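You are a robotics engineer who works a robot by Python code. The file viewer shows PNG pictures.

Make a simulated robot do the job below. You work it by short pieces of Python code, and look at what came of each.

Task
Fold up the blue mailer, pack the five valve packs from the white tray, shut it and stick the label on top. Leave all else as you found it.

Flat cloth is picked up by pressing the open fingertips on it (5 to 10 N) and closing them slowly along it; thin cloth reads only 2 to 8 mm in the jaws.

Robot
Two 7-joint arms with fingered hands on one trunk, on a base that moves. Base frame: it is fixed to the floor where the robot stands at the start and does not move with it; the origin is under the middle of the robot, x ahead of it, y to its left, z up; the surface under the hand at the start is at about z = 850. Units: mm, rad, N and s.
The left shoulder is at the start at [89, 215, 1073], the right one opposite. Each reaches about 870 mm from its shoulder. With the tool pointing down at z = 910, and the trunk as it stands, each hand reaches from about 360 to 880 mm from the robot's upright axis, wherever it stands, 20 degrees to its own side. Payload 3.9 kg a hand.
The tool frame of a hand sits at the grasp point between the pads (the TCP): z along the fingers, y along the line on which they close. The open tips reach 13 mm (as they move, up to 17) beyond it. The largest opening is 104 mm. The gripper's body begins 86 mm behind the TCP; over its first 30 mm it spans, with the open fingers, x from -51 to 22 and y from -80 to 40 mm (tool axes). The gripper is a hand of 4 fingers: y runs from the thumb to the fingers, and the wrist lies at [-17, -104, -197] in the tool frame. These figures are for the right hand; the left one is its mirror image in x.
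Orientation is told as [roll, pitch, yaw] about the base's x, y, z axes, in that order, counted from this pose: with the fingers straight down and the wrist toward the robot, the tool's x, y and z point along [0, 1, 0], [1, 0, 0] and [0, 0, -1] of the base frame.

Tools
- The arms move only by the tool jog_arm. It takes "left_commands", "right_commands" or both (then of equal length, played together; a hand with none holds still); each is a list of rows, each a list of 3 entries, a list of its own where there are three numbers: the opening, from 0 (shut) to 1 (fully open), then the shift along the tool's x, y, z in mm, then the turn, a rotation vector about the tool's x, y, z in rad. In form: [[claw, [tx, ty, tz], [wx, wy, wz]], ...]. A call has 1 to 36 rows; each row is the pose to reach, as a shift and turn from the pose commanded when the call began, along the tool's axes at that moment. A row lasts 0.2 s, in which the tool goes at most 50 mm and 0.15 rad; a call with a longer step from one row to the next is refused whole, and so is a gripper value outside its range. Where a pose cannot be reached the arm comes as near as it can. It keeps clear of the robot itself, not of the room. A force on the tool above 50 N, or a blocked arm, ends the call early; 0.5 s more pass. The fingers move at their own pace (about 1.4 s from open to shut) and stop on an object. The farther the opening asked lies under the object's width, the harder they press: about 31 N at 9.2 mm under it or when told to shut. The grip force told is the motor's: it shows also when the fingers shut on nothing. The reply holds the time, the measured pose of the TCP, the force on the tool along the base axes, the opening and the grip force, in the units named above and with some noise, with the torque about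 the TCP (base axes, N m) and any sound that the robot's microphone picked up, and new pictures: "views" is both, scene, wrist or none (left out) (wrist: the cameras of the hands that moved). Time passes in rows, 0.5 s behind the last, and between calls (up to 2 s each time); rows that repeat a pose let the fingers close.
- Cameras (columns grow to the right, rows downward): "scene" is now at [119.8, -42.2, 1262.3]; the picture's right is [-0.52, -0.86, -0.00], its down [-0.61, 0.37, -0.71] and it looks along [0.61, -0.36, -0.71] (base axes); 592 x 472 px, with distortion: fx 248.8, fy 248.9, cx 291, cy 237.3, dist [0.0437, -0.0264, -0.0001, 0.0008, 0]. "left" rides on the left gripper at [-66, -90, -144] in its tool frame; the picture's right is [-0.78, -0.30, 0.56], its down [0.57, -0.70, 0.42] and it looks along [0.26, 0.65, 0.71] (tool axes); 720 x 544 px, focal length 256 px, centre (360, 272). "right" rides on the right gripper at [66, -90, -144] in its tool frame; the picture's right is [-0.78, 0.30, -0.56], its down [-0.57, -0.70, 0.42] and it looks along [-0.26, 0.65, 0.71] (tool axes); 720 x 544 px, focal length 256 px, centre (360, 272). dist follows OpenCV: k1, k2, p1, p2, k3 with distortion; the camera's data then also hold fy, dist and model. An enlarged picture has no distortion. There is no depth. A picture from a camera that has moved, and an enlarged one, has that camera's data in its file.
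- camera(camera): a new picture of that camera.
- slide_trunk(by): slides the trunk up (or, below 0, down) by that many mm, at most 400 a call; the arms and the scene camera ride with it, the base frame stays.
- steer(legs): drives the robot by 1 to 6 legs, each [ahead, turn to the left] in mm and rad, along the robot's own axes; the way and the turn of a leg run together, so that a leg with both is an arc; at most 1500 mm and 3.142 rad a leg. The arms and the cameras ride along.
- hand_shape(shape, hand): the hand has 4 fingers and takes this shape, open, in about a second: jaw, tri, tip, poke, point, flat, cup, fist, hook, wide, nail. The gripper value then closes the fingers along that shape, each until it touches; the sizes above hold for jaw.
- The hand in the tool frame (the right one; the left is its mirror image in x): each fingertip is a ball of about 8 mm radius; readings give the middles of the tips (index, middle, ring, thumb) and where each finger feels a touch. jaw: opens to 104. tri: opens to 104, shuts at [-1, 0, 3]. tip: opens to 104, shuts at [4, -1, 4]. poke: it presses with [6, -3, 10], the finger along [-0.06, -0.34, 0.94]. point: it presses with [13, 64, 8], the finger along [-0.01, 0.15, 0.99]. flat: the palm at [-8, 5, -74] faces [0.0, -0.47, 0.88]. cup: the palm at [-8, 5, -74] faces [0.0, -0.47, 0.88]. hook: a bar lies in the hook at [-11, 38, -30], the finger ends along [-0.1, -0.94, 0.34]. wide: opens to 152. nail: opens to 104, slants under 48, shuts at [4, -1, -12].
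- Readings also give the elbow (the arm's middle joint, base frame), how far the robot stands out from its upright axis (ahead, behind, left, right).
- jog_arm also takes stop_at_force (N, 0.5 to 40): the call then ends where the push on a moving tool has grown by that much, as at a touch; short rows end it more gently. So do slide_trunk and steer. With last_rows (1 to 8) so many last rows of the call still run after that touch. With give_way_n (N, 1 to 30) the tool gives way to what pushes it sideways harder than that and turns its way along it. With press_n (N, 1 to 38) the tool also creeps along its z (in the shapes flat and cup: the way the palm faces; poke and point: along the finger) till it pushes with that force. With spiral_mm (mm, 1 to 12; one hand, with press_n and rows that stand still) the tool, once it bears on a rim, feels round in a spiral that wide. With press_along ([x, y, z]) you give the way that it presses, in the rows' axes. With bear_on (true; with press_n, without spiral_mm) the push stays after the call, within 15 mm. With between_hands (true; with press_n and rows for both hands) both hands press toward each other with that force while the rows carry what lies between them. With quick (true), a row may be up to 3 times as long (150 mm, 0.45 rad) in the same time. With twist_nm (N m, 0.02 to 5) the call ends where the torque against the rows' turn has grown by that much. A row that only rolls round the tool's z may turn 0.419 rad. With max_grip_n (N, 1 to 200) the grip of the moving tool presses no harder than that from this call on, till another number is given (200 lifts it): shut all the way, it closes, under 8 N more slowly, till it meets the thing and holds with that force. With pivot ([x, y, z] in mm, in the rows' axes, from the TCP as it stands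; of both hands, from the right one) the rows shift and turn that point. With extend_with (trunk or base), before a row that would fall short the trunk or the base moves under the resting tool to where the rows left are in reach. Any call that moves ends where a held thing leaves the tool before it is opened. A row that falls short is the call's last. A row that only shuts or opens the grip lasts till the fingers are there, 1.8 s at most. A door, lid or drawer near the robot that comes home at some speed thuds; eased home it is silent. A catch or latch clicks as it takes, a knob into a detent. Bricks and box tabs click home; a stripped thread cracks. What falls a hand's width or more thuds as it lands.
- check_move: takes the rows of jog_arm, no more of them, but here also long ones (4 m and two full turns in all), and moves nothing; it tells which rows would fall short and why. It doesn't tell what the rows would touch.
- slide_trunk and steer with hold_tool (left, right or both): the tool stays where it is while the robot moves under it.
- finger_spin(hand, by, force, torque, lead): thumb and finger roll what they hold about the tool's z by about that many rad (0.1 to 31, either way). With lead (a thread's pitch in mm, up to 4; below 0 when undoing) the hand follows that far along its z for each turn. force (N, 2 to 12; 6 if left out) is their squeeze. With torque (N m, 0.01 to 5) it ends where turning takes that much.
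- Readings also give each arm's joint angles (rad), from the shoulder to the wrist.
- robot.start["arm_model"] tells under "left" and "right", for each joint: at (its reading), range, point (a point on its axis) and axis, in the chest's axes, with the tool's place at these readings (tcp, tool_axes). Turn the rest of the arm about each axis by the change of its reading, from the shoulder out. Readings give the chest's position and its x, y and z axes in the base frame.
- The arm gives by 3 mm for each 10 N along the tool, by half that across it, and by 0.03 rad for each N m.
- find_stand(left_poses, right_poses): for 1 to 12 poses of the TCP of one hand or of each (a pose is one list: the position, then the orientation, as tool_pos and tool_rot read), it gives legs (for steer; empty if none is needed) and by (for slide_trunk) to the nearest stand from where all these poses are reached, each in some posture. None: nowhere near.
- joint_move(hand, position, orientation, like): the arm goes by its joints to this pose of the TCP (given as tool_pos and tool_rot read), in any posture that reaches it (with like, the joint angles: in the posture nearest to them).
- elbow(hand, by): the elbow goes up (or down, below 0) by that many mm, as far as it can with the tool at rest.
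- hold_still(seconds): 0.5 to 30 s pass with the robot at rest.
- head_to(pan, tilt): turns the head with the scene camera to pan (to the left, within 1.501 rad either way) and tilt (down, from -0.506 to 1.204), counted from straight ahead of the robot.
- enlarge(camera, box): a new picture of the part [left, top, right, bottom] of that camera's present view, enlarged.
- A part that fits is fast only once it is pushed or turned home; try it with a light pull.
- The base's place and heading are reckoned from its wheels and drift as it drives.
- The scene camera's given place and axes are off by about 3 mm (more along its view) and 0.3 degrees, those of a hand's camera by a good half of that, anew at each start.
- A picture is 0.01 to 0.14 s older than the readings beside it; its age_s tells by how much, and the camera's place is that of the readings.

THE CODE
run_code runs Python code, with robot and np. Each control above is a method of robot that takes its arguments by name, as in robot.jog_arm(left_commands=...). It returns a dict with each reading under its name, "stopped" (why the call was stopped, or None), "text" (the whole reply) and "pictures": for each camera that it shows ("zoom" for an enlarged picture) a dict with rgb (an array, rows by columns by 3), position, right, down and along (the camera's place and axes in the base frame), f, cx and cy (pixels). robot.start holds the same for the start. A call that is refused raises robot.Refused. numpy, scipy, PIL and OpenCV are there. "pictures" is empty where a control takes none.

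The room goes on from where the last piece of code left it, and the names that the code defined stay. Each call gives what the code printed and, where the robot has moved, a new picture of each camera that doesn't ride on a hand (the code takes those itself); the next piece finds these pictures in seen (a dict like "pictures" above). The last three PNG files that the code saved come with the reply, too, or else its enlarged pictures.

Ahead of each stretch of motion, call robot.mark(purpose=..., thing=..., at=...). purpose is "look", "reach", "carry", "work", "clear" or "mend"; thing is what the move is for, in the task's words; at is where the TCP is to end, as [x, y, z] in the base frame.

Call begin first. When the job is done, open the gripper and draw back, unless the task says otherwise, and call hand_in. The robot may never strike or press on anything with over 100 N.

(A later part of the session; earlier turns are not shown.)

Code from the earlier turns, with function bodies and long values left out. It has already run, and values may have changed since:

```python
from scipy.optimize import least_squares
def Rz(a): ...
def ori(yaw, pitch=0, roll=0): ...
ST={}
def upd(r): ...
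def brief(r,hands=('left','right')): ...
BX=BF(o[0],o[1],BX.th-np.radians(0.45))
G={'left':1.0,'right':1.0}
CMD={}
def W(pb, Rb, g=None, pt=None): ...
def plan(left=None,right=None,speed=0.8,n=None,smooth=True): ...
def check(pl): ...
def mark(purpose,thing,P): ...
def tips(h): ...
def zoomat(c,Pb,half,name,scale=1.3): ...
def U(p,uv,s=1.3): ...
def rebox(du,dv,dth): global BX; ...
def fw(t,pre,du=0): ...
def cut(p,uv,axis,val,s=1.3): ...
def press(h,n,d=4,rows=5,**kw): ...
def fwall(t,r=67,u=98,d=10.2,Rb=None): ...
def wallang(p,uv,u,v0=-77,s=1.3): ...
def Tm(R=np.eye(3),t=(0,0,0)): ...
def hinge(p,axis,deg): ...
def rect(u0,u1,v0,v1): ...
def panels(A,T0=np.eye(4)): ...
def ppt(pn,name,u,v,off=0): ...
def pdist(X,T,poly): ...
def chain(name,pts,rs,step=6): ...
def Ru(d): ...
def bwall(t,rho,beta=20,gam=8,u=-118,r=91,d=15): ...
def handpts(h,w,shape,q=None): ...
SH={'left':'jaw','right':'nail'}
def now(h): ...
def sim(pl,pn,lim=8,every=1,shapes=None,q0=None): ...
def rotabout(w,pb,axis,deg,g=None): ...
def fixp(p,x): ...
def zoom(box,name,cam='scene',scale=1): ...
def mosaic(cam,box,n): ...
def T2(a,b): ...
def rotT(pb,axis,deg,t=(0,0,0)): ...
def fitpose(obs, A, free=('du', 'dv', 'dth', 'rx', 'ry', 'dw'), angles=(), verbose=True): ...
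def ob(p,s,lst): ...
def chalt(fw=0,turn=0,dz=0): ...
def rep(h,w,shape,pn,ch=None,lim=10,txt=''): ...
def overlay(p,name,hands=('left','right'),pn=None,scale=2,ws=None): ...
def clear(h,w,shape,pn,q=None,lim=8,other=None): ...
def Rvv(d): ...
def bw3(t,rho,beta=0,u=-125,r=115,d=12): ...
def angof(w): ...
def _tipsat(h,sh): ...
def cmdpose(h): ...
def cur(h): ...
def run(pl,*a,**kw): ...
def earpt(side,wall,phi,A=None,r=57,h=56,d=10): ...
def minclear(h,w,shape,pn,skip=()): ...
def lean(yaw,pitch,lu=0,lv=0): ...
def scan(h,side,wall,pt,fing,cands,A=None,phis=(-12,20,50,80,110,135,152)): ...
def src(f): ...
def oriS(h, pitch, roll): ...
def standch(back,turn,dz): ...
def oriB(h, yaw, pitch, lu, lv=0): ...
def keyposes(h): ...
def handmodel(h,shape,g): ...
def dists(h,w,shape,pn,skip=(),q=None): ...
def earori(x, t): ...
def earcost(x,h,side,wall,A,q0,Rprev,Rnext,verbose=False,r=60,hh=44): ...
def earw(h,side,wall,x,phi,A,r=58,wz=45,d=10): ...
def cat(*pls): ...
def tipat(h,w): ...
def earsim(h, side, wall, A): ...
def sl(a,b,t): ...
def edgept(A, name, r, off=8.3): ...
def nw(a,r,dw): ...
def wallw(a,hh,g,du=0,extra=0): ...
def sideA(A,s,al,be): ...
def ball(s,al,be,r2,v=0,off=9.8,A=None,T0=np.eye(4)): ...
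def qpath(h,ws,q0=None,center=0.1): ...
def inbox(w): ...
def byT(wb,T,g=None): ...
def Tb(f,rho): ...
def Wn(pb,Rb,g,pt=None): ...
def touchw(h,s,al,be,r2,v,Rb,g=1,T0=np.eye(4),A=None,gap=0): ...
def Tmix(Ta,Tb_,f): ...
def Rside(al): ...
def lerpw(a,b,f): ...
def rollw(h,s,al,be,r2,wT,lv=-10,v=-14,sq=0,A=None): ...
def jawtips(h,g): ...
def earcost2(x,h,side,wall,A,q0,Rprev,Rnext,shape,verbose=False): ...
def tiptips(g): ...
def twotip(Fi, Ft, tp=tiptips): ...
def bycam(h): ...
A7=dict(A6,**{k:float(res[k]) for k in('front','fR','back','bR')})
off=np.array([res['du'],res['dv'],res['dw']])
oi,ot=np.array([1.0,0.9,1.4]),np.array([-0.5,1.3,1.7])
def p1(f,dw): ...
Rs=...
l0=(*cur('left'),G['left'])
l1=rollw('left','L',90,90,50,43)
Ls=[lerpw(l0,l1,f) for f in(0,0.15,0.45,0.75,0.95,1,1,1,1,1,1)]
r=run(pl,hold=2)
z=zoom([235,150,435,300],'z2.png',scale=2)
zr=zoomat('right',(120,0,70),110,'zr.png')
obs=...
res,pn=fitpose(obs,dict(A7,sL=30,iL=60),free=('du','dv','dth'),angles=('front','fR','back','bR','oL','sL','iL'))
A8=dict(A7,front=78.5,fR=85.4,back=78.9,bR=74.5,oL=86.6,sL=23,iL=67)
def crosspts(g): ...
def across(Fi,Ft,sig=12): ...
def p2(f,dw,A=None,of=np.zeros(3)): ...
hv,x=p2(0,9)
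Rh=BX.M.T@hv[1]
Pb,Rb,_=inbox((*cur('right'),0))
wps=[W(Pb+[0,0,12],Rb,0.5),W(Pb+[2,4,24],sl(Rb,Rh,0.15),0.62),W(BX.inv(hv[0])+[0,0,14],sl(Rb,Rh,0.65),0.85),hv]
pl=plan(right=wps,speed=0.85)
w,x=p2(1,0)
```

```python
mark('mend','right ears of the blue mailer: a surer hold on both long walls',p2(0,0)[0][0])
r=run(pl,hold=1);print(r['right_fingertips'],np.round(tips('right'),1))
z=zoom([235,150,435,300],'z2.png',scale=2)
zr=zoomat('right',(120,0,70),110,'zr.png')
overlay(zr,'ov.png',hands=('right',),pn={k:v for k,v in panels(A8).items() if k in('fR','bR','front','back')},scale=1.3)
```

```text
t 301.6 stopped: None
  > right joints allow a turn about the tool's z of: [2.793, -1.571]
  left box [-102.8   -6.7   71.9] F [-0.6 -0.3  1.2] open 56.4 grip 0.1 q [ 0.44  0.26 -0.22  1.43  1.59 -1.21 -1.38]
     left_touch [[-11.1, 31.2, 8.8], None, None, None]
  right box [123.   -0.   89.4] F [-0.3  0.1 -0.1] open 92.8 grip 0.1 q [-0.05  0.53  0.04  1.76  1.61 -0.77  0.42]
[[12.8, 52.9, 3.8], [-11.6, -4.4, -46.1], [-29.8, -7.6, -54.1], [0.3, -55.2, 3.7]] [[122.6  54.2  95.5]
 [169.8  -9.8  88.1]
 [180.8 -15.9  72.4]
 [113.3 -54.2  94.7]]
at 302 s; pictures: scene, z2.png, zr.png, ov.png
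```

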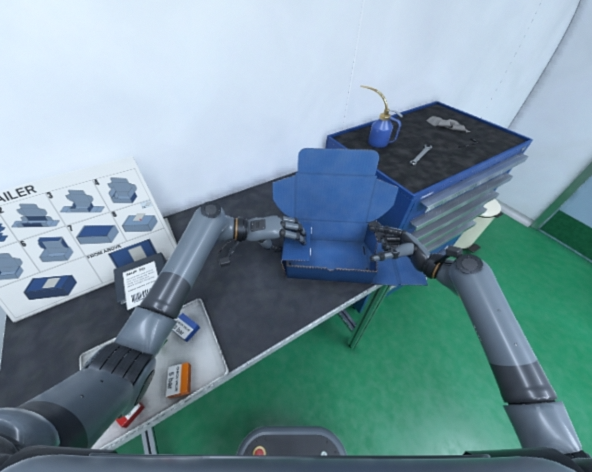

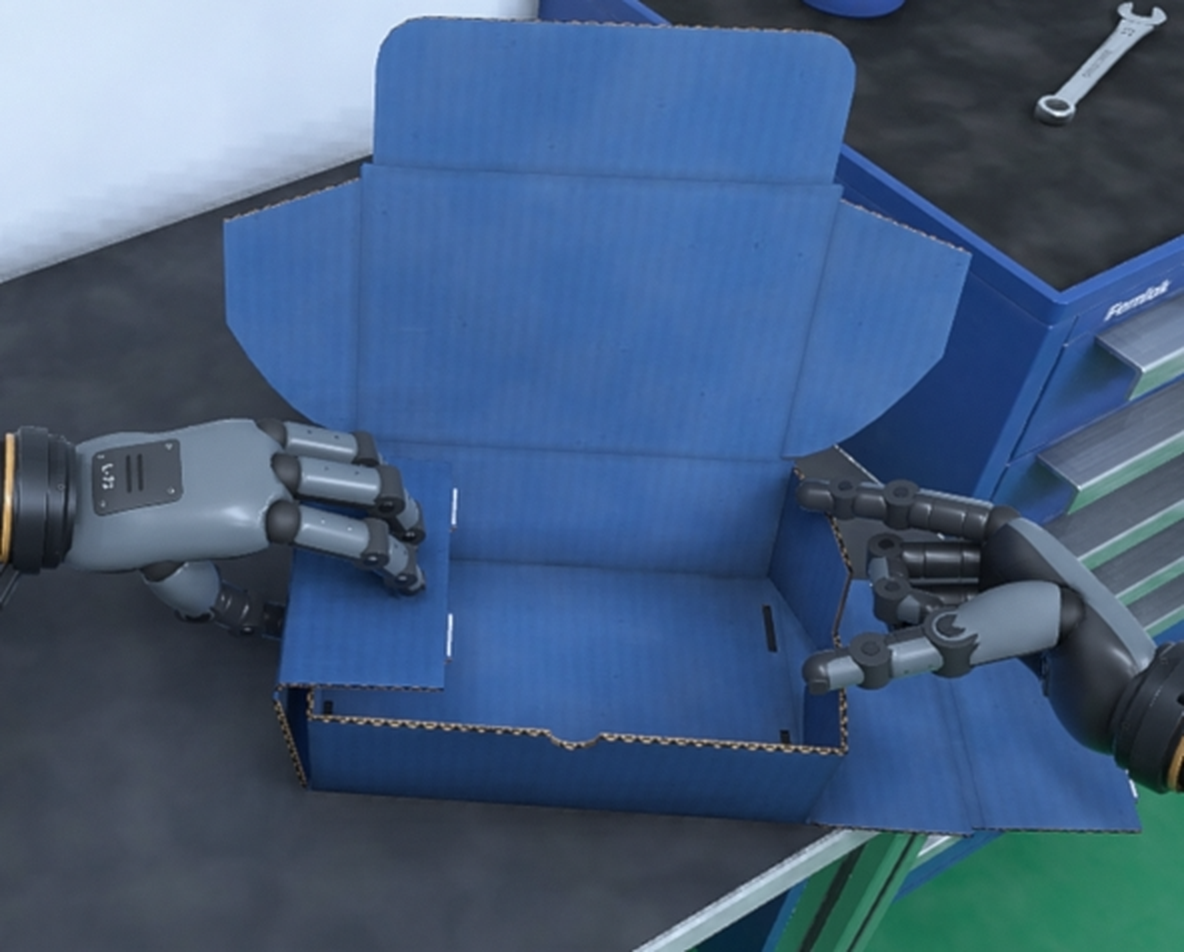

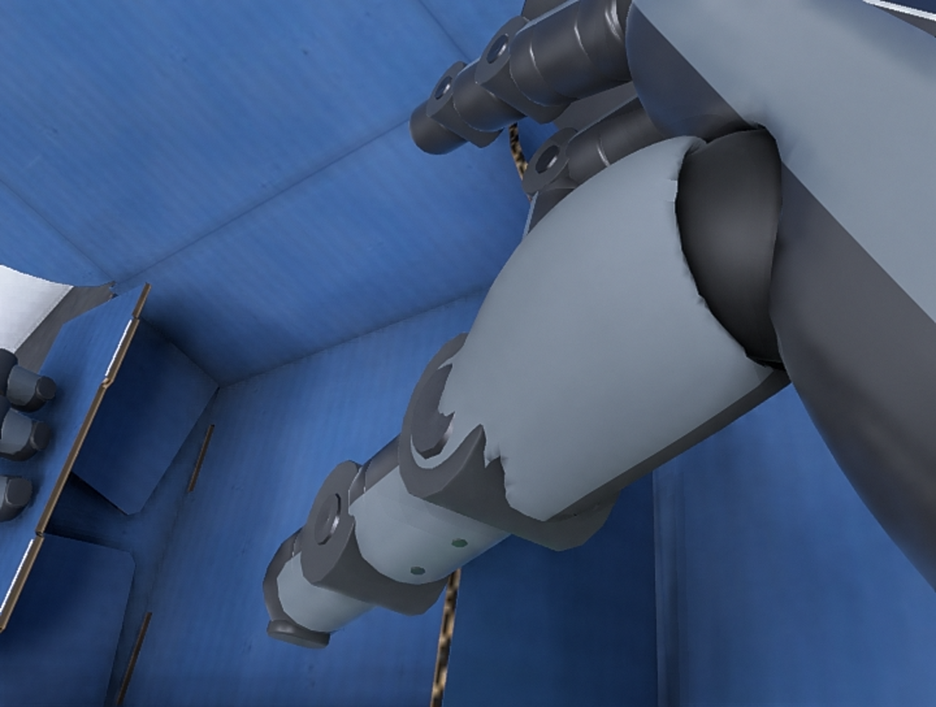

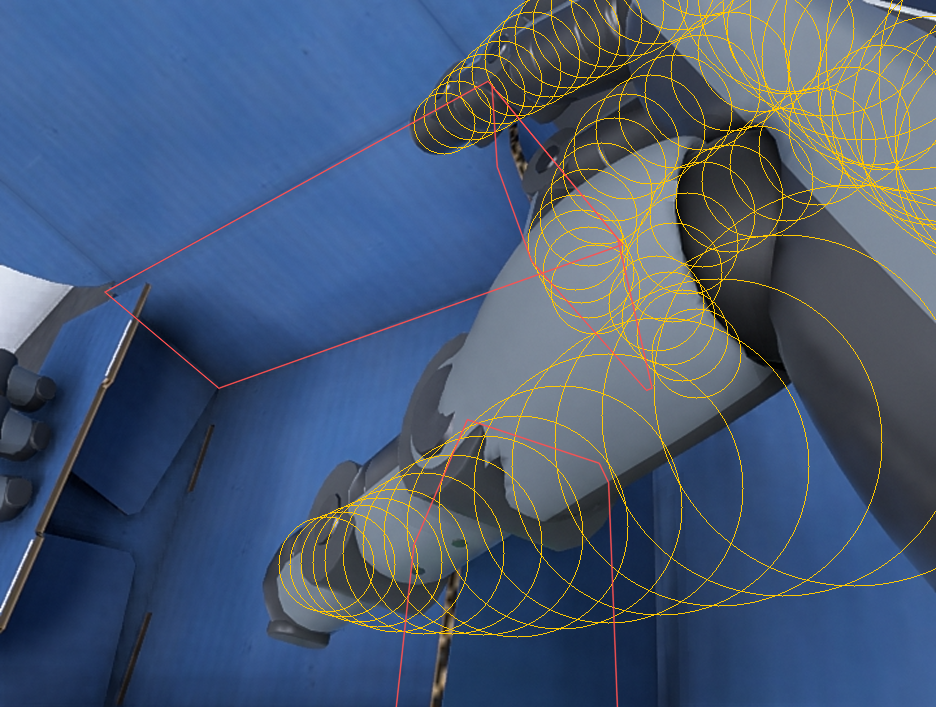

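```python
obs=ob(z,2,[((310,718),'front',(-118.5,-153),0),((846,751),'front',(118.5,-153),0),((551,733),'front',(-10.5,-153),0),((308,789),'base',(-121.5,-77),0),((277,696),'oL',(-197.5,-78.5),0),((443,688),'iL',(-278,-71.5),0),((286,686),'iL',(-204,-74),0),((363,164),'lid',(-110.5,304),0),((841,185),'lid',(110.5,304),0),((767,605),'base',(115,57),1.5),((773,652),'base',(115,25),1.5),((974,834),'oR',(197.5,-78.5),1.5),((1140,831),'iR',(278,-71.5),1.5),((850,572),'bR',(191,135),0),((793,459),'back',(118.5,153),0)])
obs+=ob(zr,1.3,[((212,425),'base',(-115,57),1.5),((192,491),'base',(-115,25),1.5),((149,614),'base',(-115,-25),1.5),((135,514),'bL',(-191,84),0),((149,285),'iL',(-278,71.5),0)])
res,pn=fitpose(obs,A8,free=('du','dv','dth'),angles=('front','back','bR','bL','oL','sL','iL'))
print(np.round(tips('left'),1),ST['left_fingertips'])
```

```text
{'du': 6.74, 'dv': 1.15, 'dth': 1.02, 'front': 82.95, 'back': 77.66, 'bR': 75.23, 'bL': 90.76, 'oL': 80.52, 'sL': 23.99, 'iL': 75.3} res [ 0.   0.1  0.6 -0.1  0.6 -0.1 -0.1  0.9  0.1  3.   1.3  1.5 -2.   0.2
 -0.7 -0.1 -0.8 -0.8 -1.  -0.2 -0.4 -0.2 -0.4 -0.2  0.8  0.3  0.1  0.7
  0.5  1.8  0.4 -1.3 -0.7 -0.9  0.3 -1.4 -0.2 -0.7  0.1 -1.8]
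[[ -70.1  -12.6   90.2]
 [ -75.9    6.6   92.4]
 [ -86.4   26.3   95.2]
 [-131.4   -8.4   45.4]] [[-9.5, 36.4, 4.6], [10.6, 34.5, 3.8], [32.1, 29.5, -0.3], [0.2, -39.0, 2.3]]
at 302 s; pictures: none, as the robot has not moved
```

```python
rebox(6.7,1.15,1.0)
A8=dict(A8,front=83,back=77.7,bR=75.2,bL=90,oL=80.5,sL=24,iL=75)
c0=(*cur('right'),G['right'])
Rs=[lerpw(c0,p2(0,5)[0],0.5),p2(0,4.5)[0],p2(0,1.8)[0],p2(0.05,0.3)[0],p2(0.18,-0.2)[0],p2(0.36,-0.4)[0],p2(0.55,-0.5)[0],p2(0.73,-0.7)[0],p2(0.88,-1)[0],p2(0.97,-1.6)[0],p2(1,-2)[0]]
pl={'right':Rs};print([np.round(BX.inv(w[0]),1).tolist()+[round(w[2],2)] for w in Rs])
mark('work','right ears of the blue mailer: hold both long walls upright',Rs[-1][0])
r=run(pl,hold=2);print(r['right_fingertips'],np.round(tips('right'),1))
z=zoom([235,150,435,300],'z2.png',scale=2)
zr=zoomat('right',(-60,0,60),150,'zr.png')
overlay(z,'ov.png',hands=(),pn=panels(dict(A8,front=90,back=90)),scale=2)
```

```text
BX [ 482.4168613  -380.68243267  850.        ] -32.629999999999995
[[119.7, 1.7, 88.4, 0.87], [123.0, 5.5, 85.5, 0.84], [123.0, 5.5, 82.8, 0.84], [123.0, 5.3, 81.1, 0.82], [123.1, 4.7, 79.9, 0.79], [123.1, 4.0, 78.8, 0.74], [123.1, 3.2, 77.6, 0.68], [123.1, 2.5, 76.3, 0.63], [123.1, 1.8, 75.1, 0.59], [123.1, 1.5, 73.9, 0.57], [123.1, 1.3, 73.3, 0.56]]
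t 304.5 stopped: stopped in row 13 (right hand): the held thing left the tool; the commanded pose is now the measured one
  > right joints allow a turn about the tool's z of: [2.618, -1.396]
  > stopped in row 13 (right hand): the held thing left the tool; the commanded pose is now the measured one
  left box [-110.4   -8.5   72.1] F [-0.8  1.1  2. ] open 56.4 grip 0.9 q [ 0.44  0.26 -0.22  1.43  1.59 -1.21 -1.38]
     left_mean force [0.58, 0.65, 1.12]
     left_touch [[-10.4, 31.4, 9.0], None, None, [-1.2, -32.6, 5.5]]
  right box [123.2  -0.5  77.1] F [ 1.2 -2.1 11.3] open 56.2 grip 0.1 q [-0.03  0.52  0.04  1.7   1.62 -0.78  0.4 ]
     right_mean force [0.63, -0.28, 0.08]
     right_touch [[3.6, 44.0, -11.7], [-9.6, 31.7, -21.6], None, [-5.5, -44.5, -11.4]]
[[10.0, 35.0, 5.3], [-11.3, -3.2, -44.9], [-29.8, -7.6, -54.1], [1.5, -38.9, 3.2]] [[121.1  36.   81.1]
 [168.5 -10.4  76. ]
 [180.4 -18.6  60.5]
 [114.3 -38.   83. ]]
at 305 s; pictures: scene, z2.png, zr.png, ov.png
```

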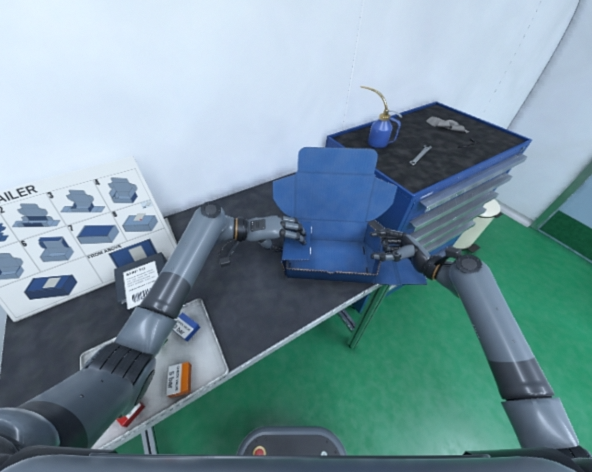

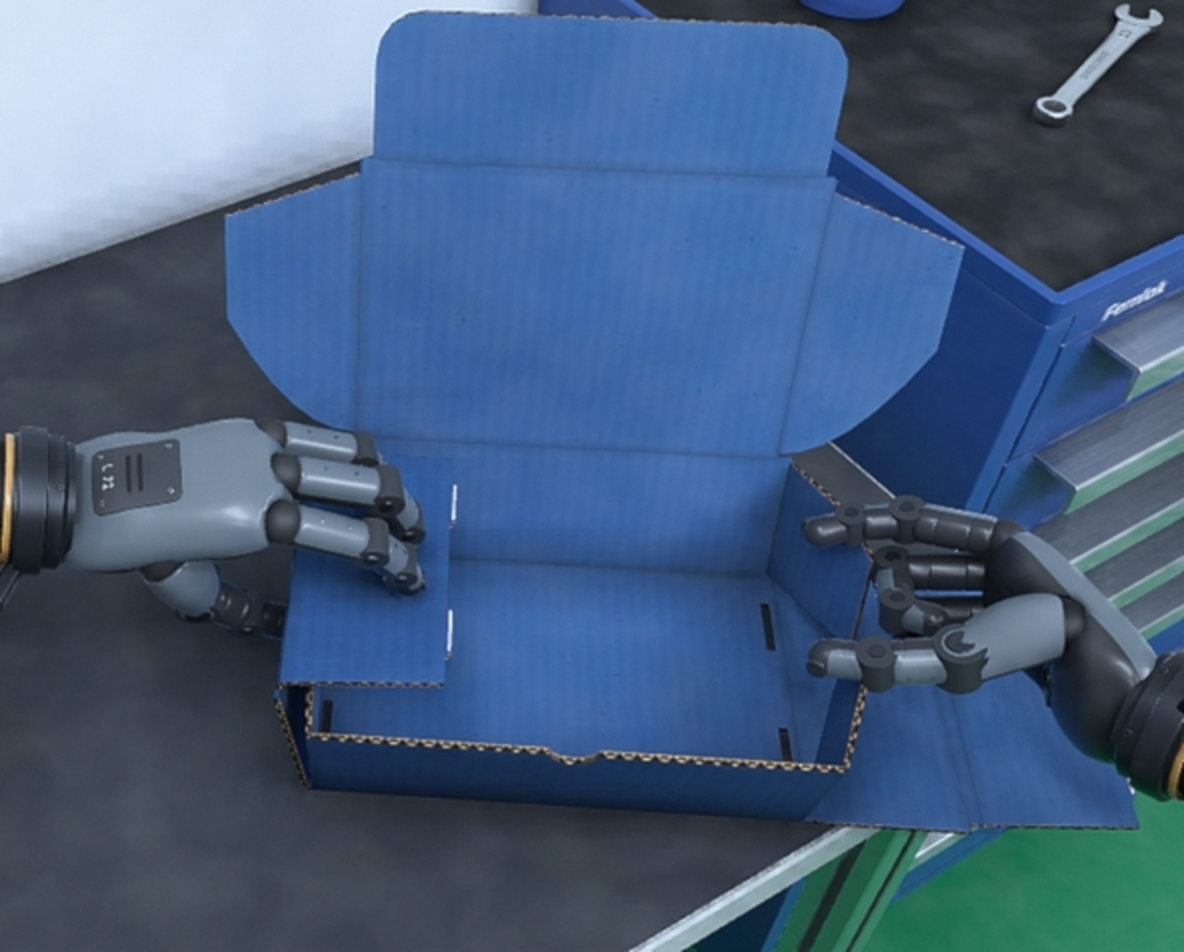

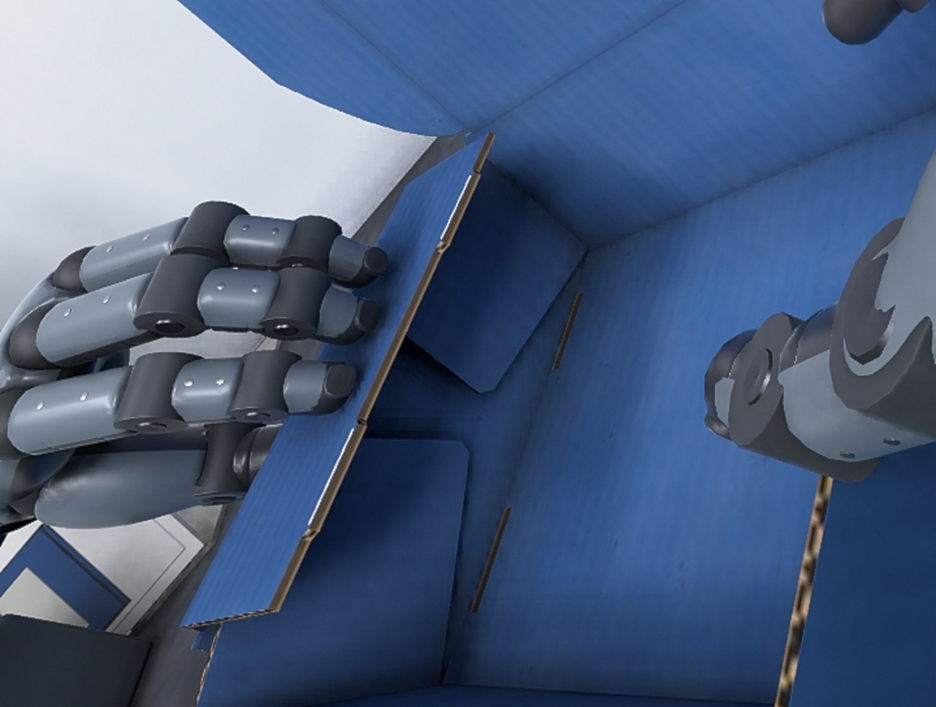

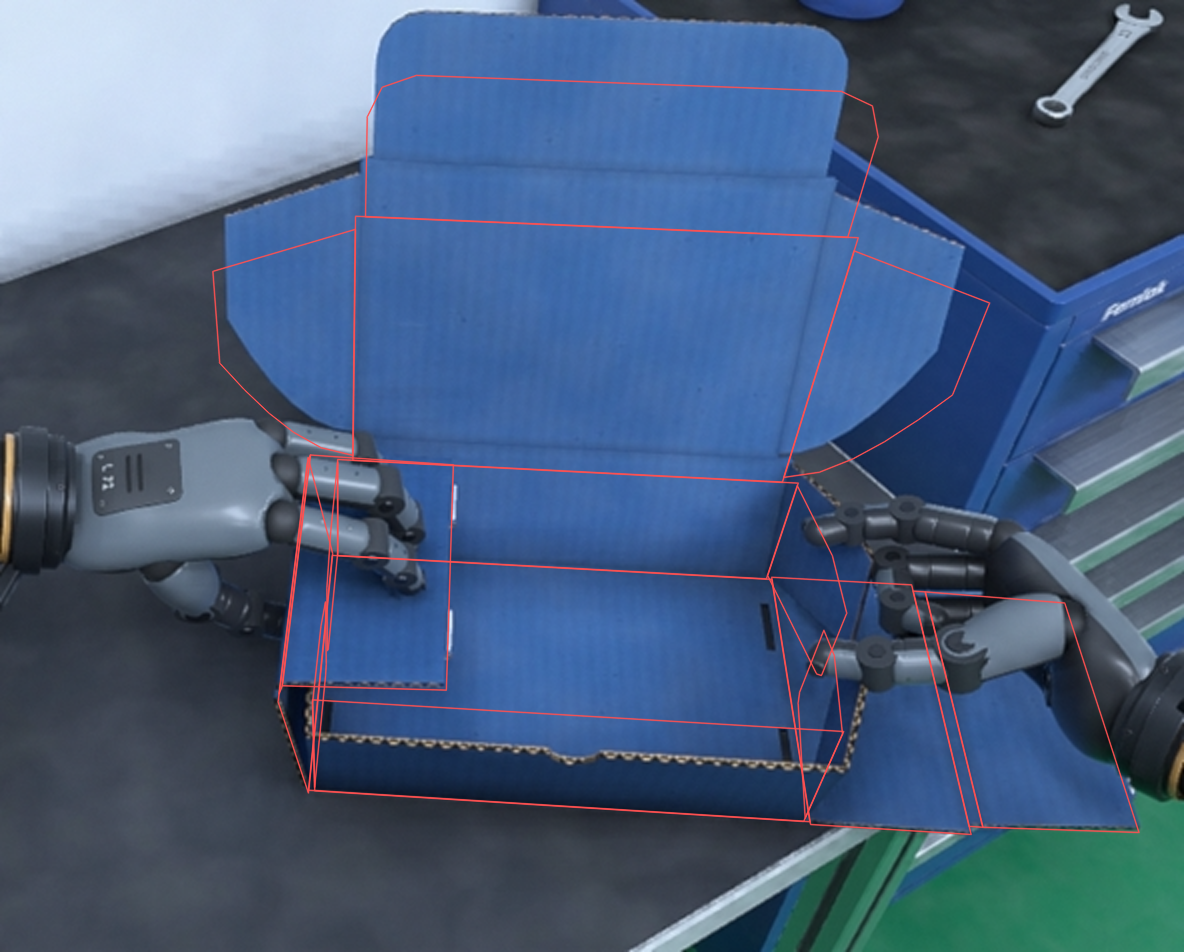

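```python
CMD['right']=None;Pb,Rb,_=inbox((*cur('right'),0));print(np.round(Pb,1))
A9=dict(A8,front=77,back=76,bR=72,fR=75)
Rw=ori(-5,6)
wps=[W(Pb+[1,0,13],Rb,0.58),W(Pb+[3,-6,32],sl(Rb,Rw,0.25),0.7),W((122,-20,112),Rw,1)]
pl=plan(right=wps,speed=0.85);sim(pl,panels(A9),lim=10);check(pl)
mark('mend','front wall and back-right ear of the blue mailer: hold both long walls upright',BX.p((118,-24,72)))
r=run(pl,quiet=True)
r=upd(robot.hand_shape(shape='wide',hand='right'));SH['right']='jaw';CMD['right']=None;G['right']=1
r=upd(robot.hold_still(seconds=0.5));brief(r);print(r['right_fingertips'],np.round(tips('right'),1))
z=zoom([235,150,435,300],'z2.png',scale=2)
zr=zoomat('right',(120,0,70),130,'zr.png')
```

```text
[122.3   1.8  71.7]
0 r bR/index0:2 fR/thumb0:4 bR/index1:4 fR/thumb1:5  
13 r   [ 0.25  0.91 -0.56  2.14  0.26 -1.31  1.06]
rows [14]
every row is in reach
right fingertips at the last pose, as now bent (base frame): [[436.0, -487.0, 961.0], [387.0, -477.0, 1006.0], [372.0, -489.0, 1015.0], [367.0, -446.0, 954.0]]
t 309.5 stopped: None
  left box [-110.    -6.1   71. ] F [ 0.1 -0.9  1.3] open 56.4 grip 0.6 q [ 0.44  0.26 -0.22  1.44  1.59 -1.21 -1.38]
     left_mean force [-0.32, 0.14, 1.63]
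     left_touch [[-10.8, 32.8, 8.9], None, None, None]
  right box [122.  -21.  111.8] F [ 0.   0.4 -0.1] open 151.0 grip 0.0 q [ 0.21  0.83 -0.51  2.14  0.22 -1.34  1.  ]
     right_mean force [0.19, 0.2, -0.04]
[[15.3, 83.2, -14.3], [-11.4, 84.0, -13.1], [-36.2, 83.9, -17.4], [-0.4, -84.0, -13.7]] [[ 114.    61.2  135. ]
 [ 140.7   59.7  133.8]
 [ 165.3   57.   138. ]
 [ 115.  -105.7  116.4]]
at 309 s; pictures: scene, z2.png, zr.png
```

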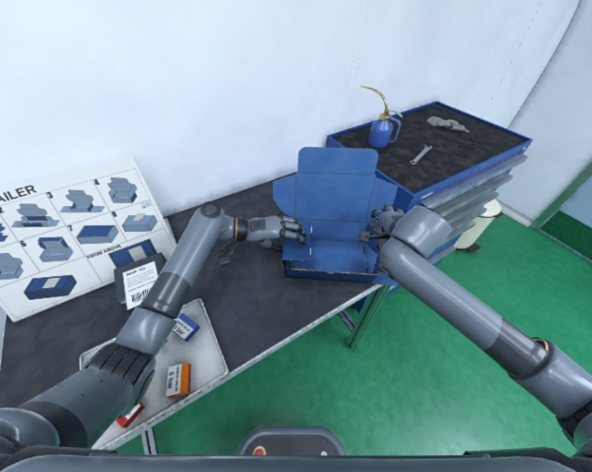

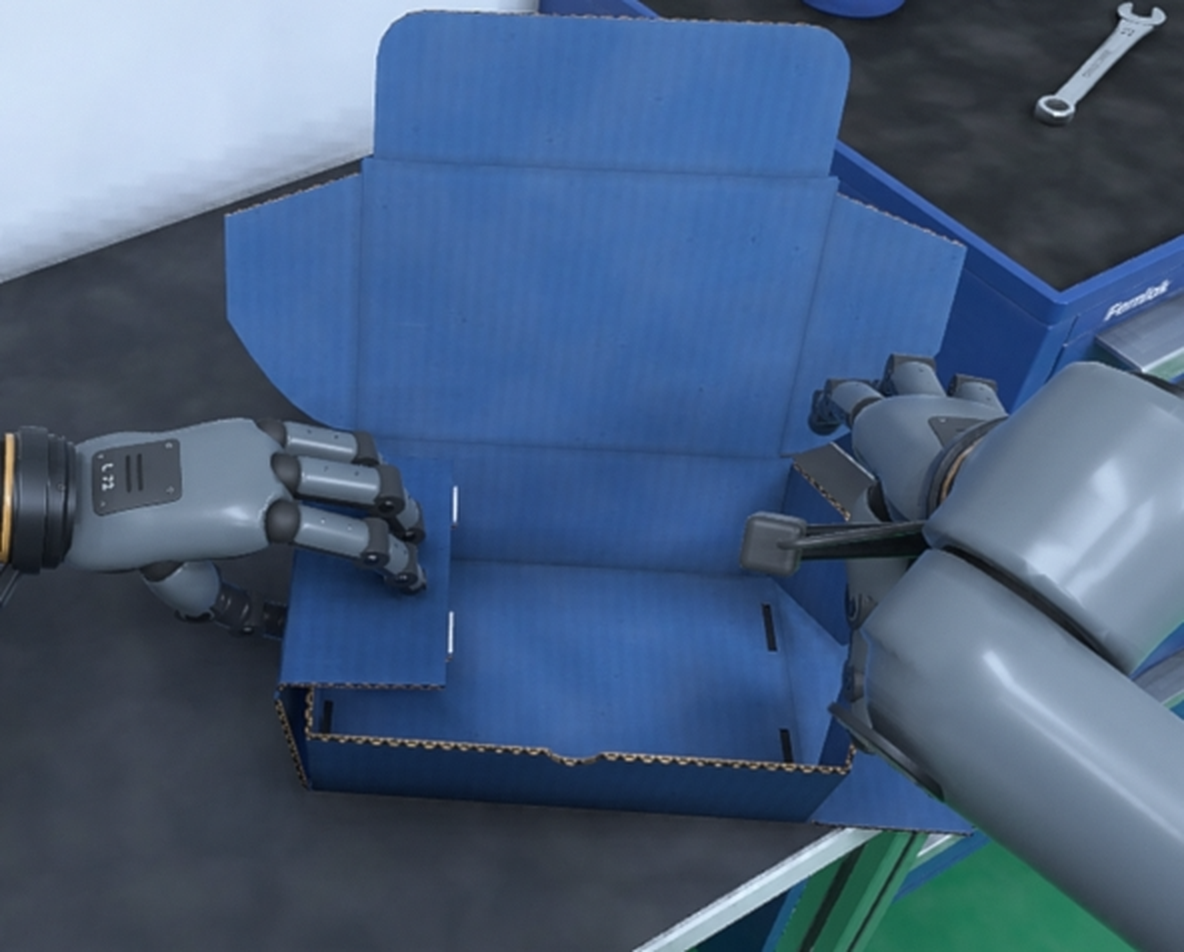

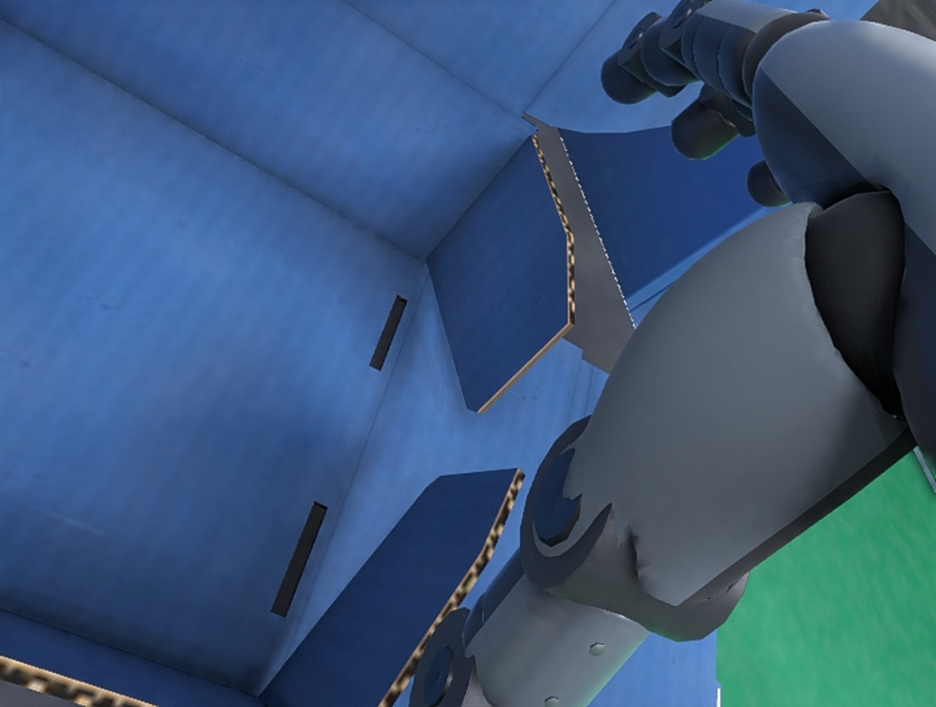

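```python
obs=ob(zr,1.3,[((571,323),'bR',(191,135),0),((479,411),'bR',(191,84),0),((570,236),'bR',(165,148.5),0),((535,137),'bR',(118.5,151),0),((520,471),'fR',(191,-135),0),((441,477),'fR',(191,-84),-1.5),((402,297),'base',(115,57),1.5),((376,369),'base',(115,25),1.5),((321,504),'base',(115,-25),1.5),((279,615),'base',(115,-57),1.5)])
res,pn=fitpose(obs,A9,free=('du','dv','dw'),angles=('front','fR','back','bR'))
A9.update({k:float(res[k]) for k in('front','fR','back','bR')});off=np.array([res['du'],res['dv'],res['dw']])
obs=ob(z,2,[((309,737),'front',(-118.5,-153),0),((850,770),'front',(118.5,-153),0),((363,157),'lid',(-110.5,304),0),((836,177),'lid',(110.5,304),0),((767,604),'base',(115,57),1.5),((773,651),'base',(115,25),1.5),((308,789),'base',(-121.5,-77),0),((277,697),'oL',(-197.5,-78.5),0)])
res2,_=fitpose(obs,A9,free=('du','dv','dth'),angles=('front','back','oL'))
Pt,Rt=bycam('right');Pc,Rc=cur('right');print('cam',np.round(BX.inv(Pt),1),'cmd',np.round(BX.inv(Pc),1))
print(np.round(edgept(A9,'bR',40)+off,1))
```

```text
{'du': 0.29, 'dv': -1.7, 'dw': -1.38, 'front': 74.28, 'fR': 73.13, 'back': 75.47, 'bR': 65.95} res [-0.   0.3 -0.1  0.8  0.2 -0.5 -0.5 -0.7 -0.8 -0.   0.4  0.4  0.5  0.3
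 -0.1 -0.3  0.4  0.1  0.2 -0.4]
{'du': 0.37, 'dv': 1.12, 'dth': -0.12, 'front': 75.27, 'back': 75.83, 'oL': 80.24} res [-0.2 -0.2 -0.2  0.2  0.4 -0.1  0.6 -0.1 -0.7 -0.3 -0.1 -0.3  0.2 -0.4
  0.1  1.3]
cam [122.5 -22.  111.7] cmd [121.9 -20.4 111.6]
[135.3  59.7  87. ]
at 309 s; pictures: scene
```

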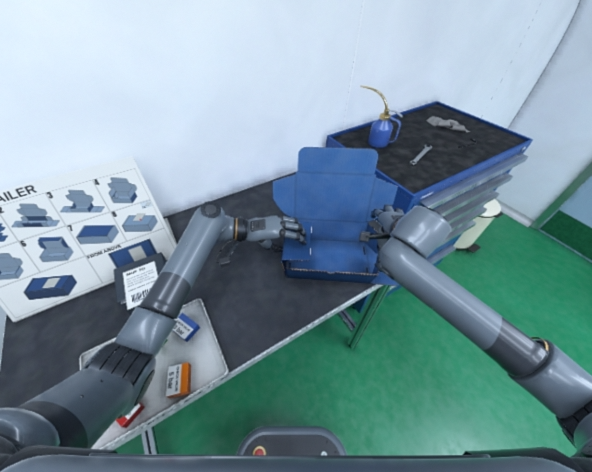

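```python
MW,TW=np.array([-11.4,84,-13.1]),np.array([-0.4,-84,-13.7])
corr=BX.inv(Pc)-BX.inv(Pt)      # commanded minus seen
F0=edgept(A9,'bR',45.5)+off+corr;print(np.round(F0,1))
def f(x):
    T=F0+ori(x[0],x[1])@(TW-MW);return [T[0]-110,T[2]-65]
x=least_squares(f,[0,5]).x;RW=ori(x[0],x[1]);print(x,np.round(F0+RW@(TW-MW),1))
w=W(F0+[0,0,4],RW,1,pt=MW)
pl=plan(right=[W(F0+[0,-1,22],RW,1,pt=MW),w],speed=0.4)
r=run(pl,hold=1);print(np.round(tips('right'),1))
zr=zoomat('right',(120,-10,70),130,'zr.png')
zl=zoomat('left',(120,0,80),130,'zl.png')
Pt,Rt=bycam('right');print('tips by cam',np.round(BX.inv(Pt+np.array(r['right_fingertips'])@Rt.T),1))
overlay(zr,'ov.png',hands=(),pn={k:v for k,v in panels(A9,Tm(np.eye(3),off)).items() if k in('fR','bR','front','back')},scale=1.3)
```

```text
[136.9  56.3  87.8]
[-5.4856522   7.99799139] [ 110.  -108.3   65. ]
t 310.8 stopped: None
  > right joints allow a turn about the tool's z of: [1.571, -4.189]
  left box [-110.1   -6.4   71.1] F [0.2 0.4 1.5] open 56.4 grip 0.4 q [ 0.44  0.26 -0.22  1.43  1.59 -1.21 -1.38]
     left_touch [[-10.6, 31.9, 8.3], None, None, None]
  right box [117.7 -24.1  68.9] F [ 0.5 -0.5  3.7] open 151.4 grip 0.1 q [ 0.16  0.8  -0.59  2.07  0.08 -1.23  1.05]
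     right_touch [None, None, None, [3.4, -70.8, -14.2]]
[[ 109.9   57.5   94.2]
 [ 136.5   56.    93.1]
 [ 161.2   53.1   97.4]
 [ 109.8 -109.5   72.3]]
tips by cam [[ 111.4   57.3   94.2]
 [ 138.1   55.7   93.2]
 [ 162.7   52.7   97.5]
 [ 111.1 -109.7   72. ]]
at 311 s; pictures: scene, zr.png, zl.png, ov.png
```

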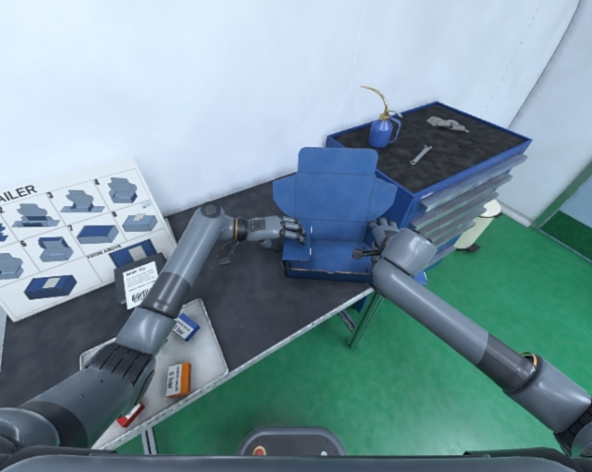

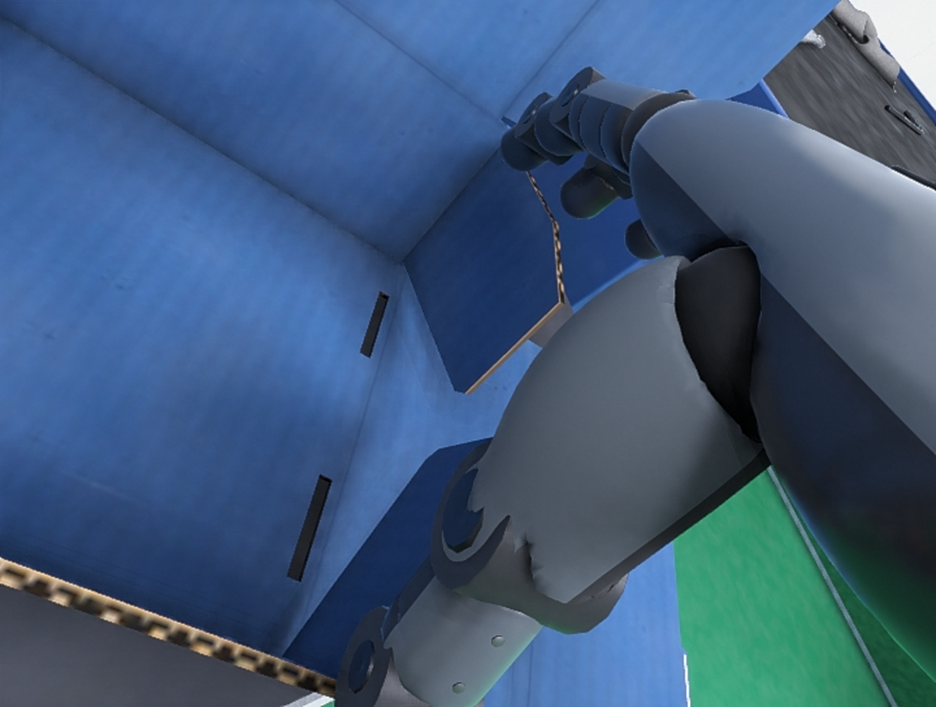

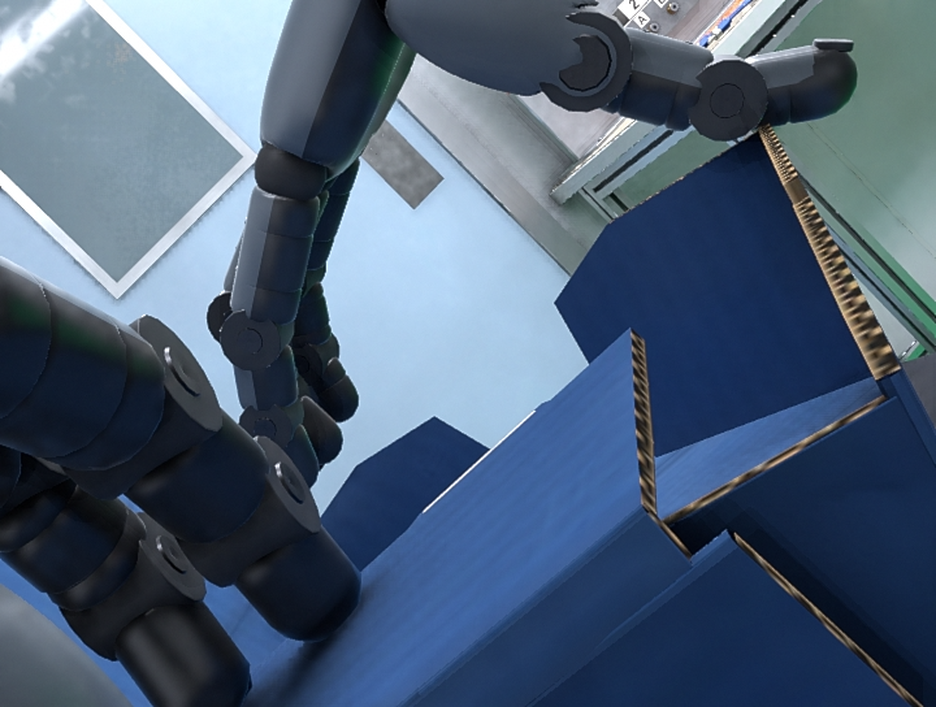

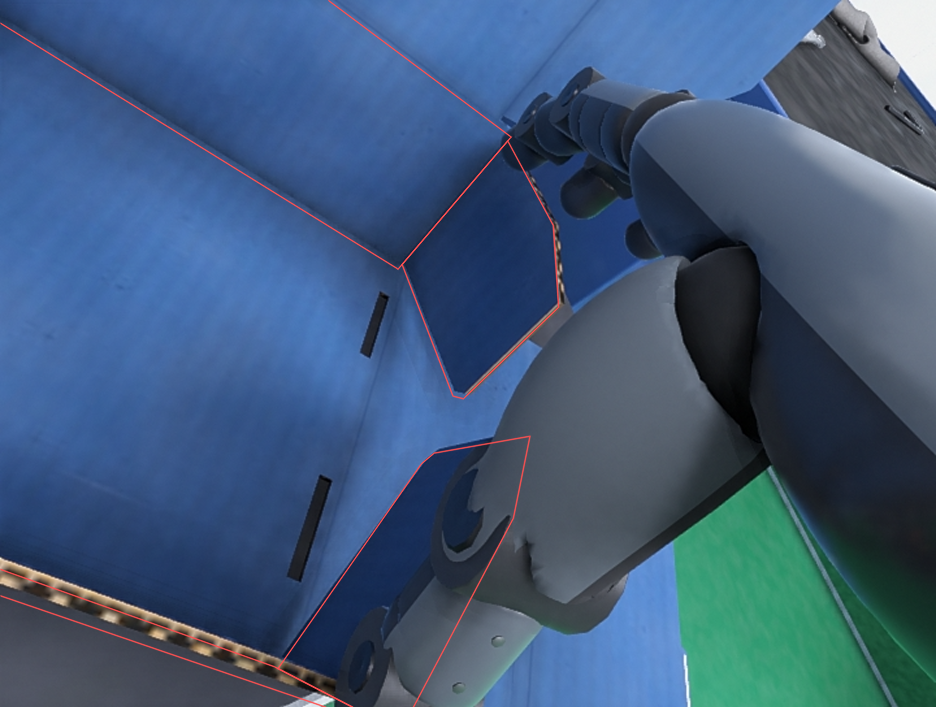

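```python
c0=(*cur('right'),1.0)
w1=rotabout(c0,(110,-97,75),(1,0,0),-2.8);print(np.round(BX.inv(w1[0]+w1[1]@MW),1))
up=lambda w,dz,g,dv=0:(w[0]+BX.M@np.array([0,dv,dz]),w[1],g)
Rs=[lerpw(c0,w1,0.45),lerpw(c0,w1,0.85),w1,up(w1,0.6,1),up(w1,1.6,0.975),up(w1,2.6,0.95),up(w1,3.4,0.925),up(w1,3.8,0.9)]
mark('work','front wall and back-right ear of the blue mailer: hold both long walls upright',Rs[-1][0])
r=run({'right':Rs},hold=2);print(r['right_fingertips'],np.round(tips('right'),1))
z=zoom([235,150,435,300],'z2.png',scale=2)
zr=zoomat('right',(120,-10,70),130,'zr.png')
```

```text
[136.9  57.   84.3]
t 313.2 stopped: None
  > right joints allow a turn about the tool's z of: [1.571, -4.189]
  left box [-110.2   -6.5   71.1] F [-0.1 -0.3  1.3] open 56.2 grip 0.9 q [ 0.44  0.26 -0.22  1.43  1.59 -1.21 -1.38]
     left_mean force [0.15, 0.36, 1.08]
     left_touch [[-10.7, 31.7, 8.1], None, None, [-0.8, -32.2, 5.8]]
  right box [116.5 -24.3  69.3] F [ 0.5 -1.7  4.4] open 139.3 grip 4.7 q [ 0.18  0.8  -0.58  2.07  0.13 -1.27  1.03]
     right_mean force [-0.79, -0.28, 4.52]
     right_touch [None, [-9.3, 80.2, -0.9], None, [2.1, -58.3, -12.2]]
[[14.0, 72.9, -7.2], [-11.0, 77.9, -8.6], [-36.4, 72.2, -7.4], [0.1, -74.1, -8.4]] [[109.5  48.6  83.4]
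 [134.8  51.   85.4]
 [159.6  43.   83.8]
 [109.2 -98.5  70.6]]
at 313 s; pictures: scene, z2.png, zr.png
```

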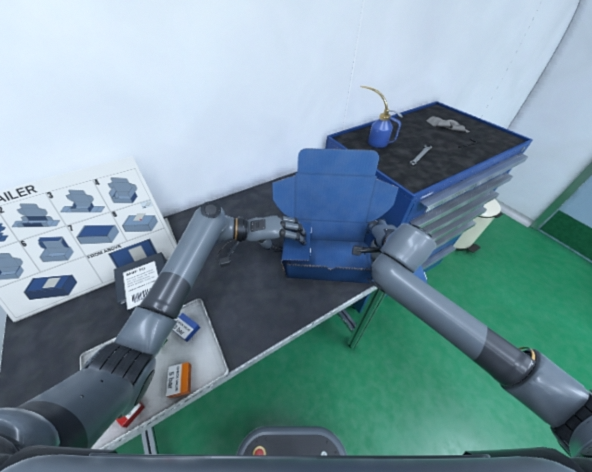

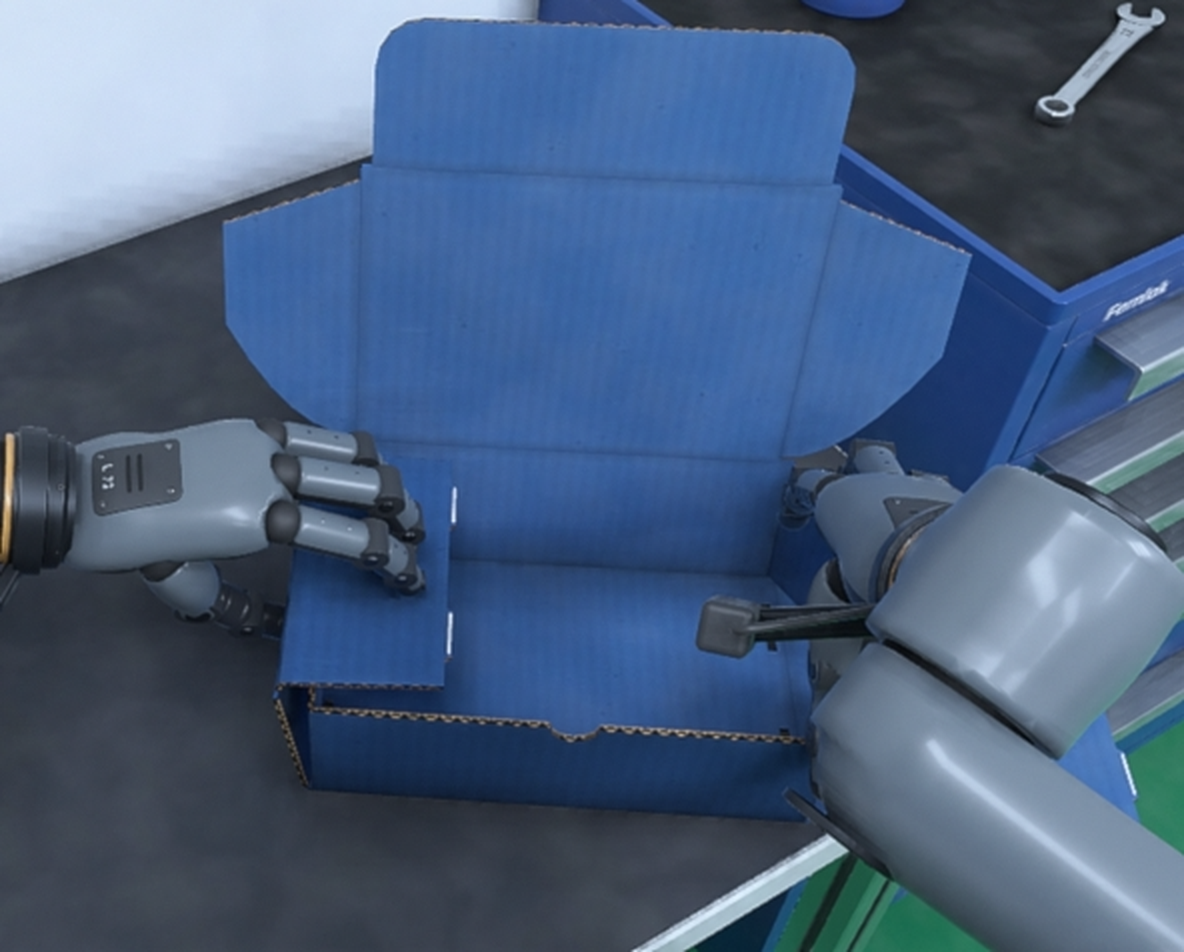

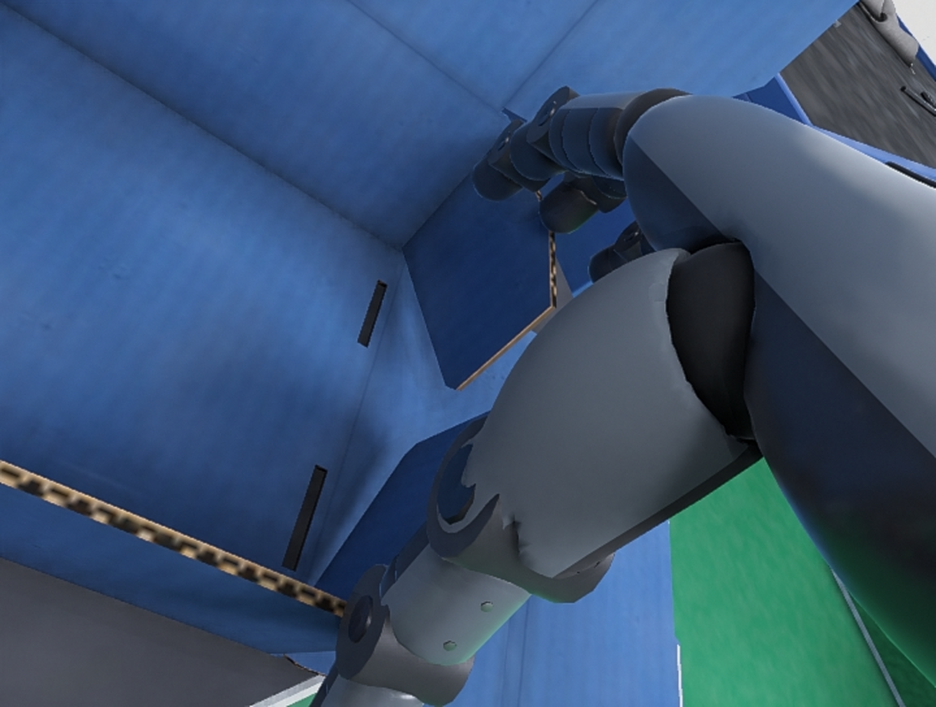

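```python
CMD['left']=None;print(np.round(BX.inv(cur('left')[0]),1),G['left'])
tl=tips('left')
w=rotabout((*cur('left'),0.62),tl[3],(0,1,0),-9,g=0.68)
mark('mend','left inner wall of the blue mailer: take its load off the back ear',w[0])
r=run(plan(left=[w],n=4),hold=2);print(r['right_fingertips'],np.round(tips('right'),1),np.round(tips('left'),1))
z=zoom([235,150,435,300],'z2.png',scale=2)
zr=zoomat('right',(-100,10,60),130,'zr.png')
```

```text
[-109.3   -6.5   71.7] 0.6254633171055266
t 314.7 stopped: None
  > left joints allow a turn about the tool's z of: [2.094, -1.571]
  left box [-114.7   -7.4   78.5] F [-0.8 -0.6  0.4] open 70.1 grip 0.0 q [ 0.43  0.22 -0.13  1.34  1.73 -1.26 -1.49]
     left_mean force [0.26, 0.53, 0.45]
     left_touch [[-11.8, 40.7, 9.9], None, None, None]
  right box [116.5 -24.3  69.4] F [ 0.7 -0.4  5. ] open 139.3 grip 5.3 q [ 0.18  0.8  -0.58  2.07  0.13 -1.27  1.03]
     right_mean force [-1.22, 0.14, 4.32]
     right_touch [None, [-9.2, 80.3, -0.8], None, [1.5, -57.9, -11.8]]
[[14.0, 72.9, -7.2], [-11.0, 77.0, -8.2], [-36.4, 72.2, -7.4], [0.6, -73.6, -7.1]] [[109.3  48.6  83.5]
 [134.5  50.2  85. ]
 [159.4  43.1  83.9]
 [109.  -97.9  69.4]] [[ -80.   -15.1  108.2]
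 [ -85.     5.   109.7]
 [ -91.8   26.   114. ]
 [-141.7   -9.2   43.4]]
at 315 s; pictures: scene, z2.png, zr.png
```

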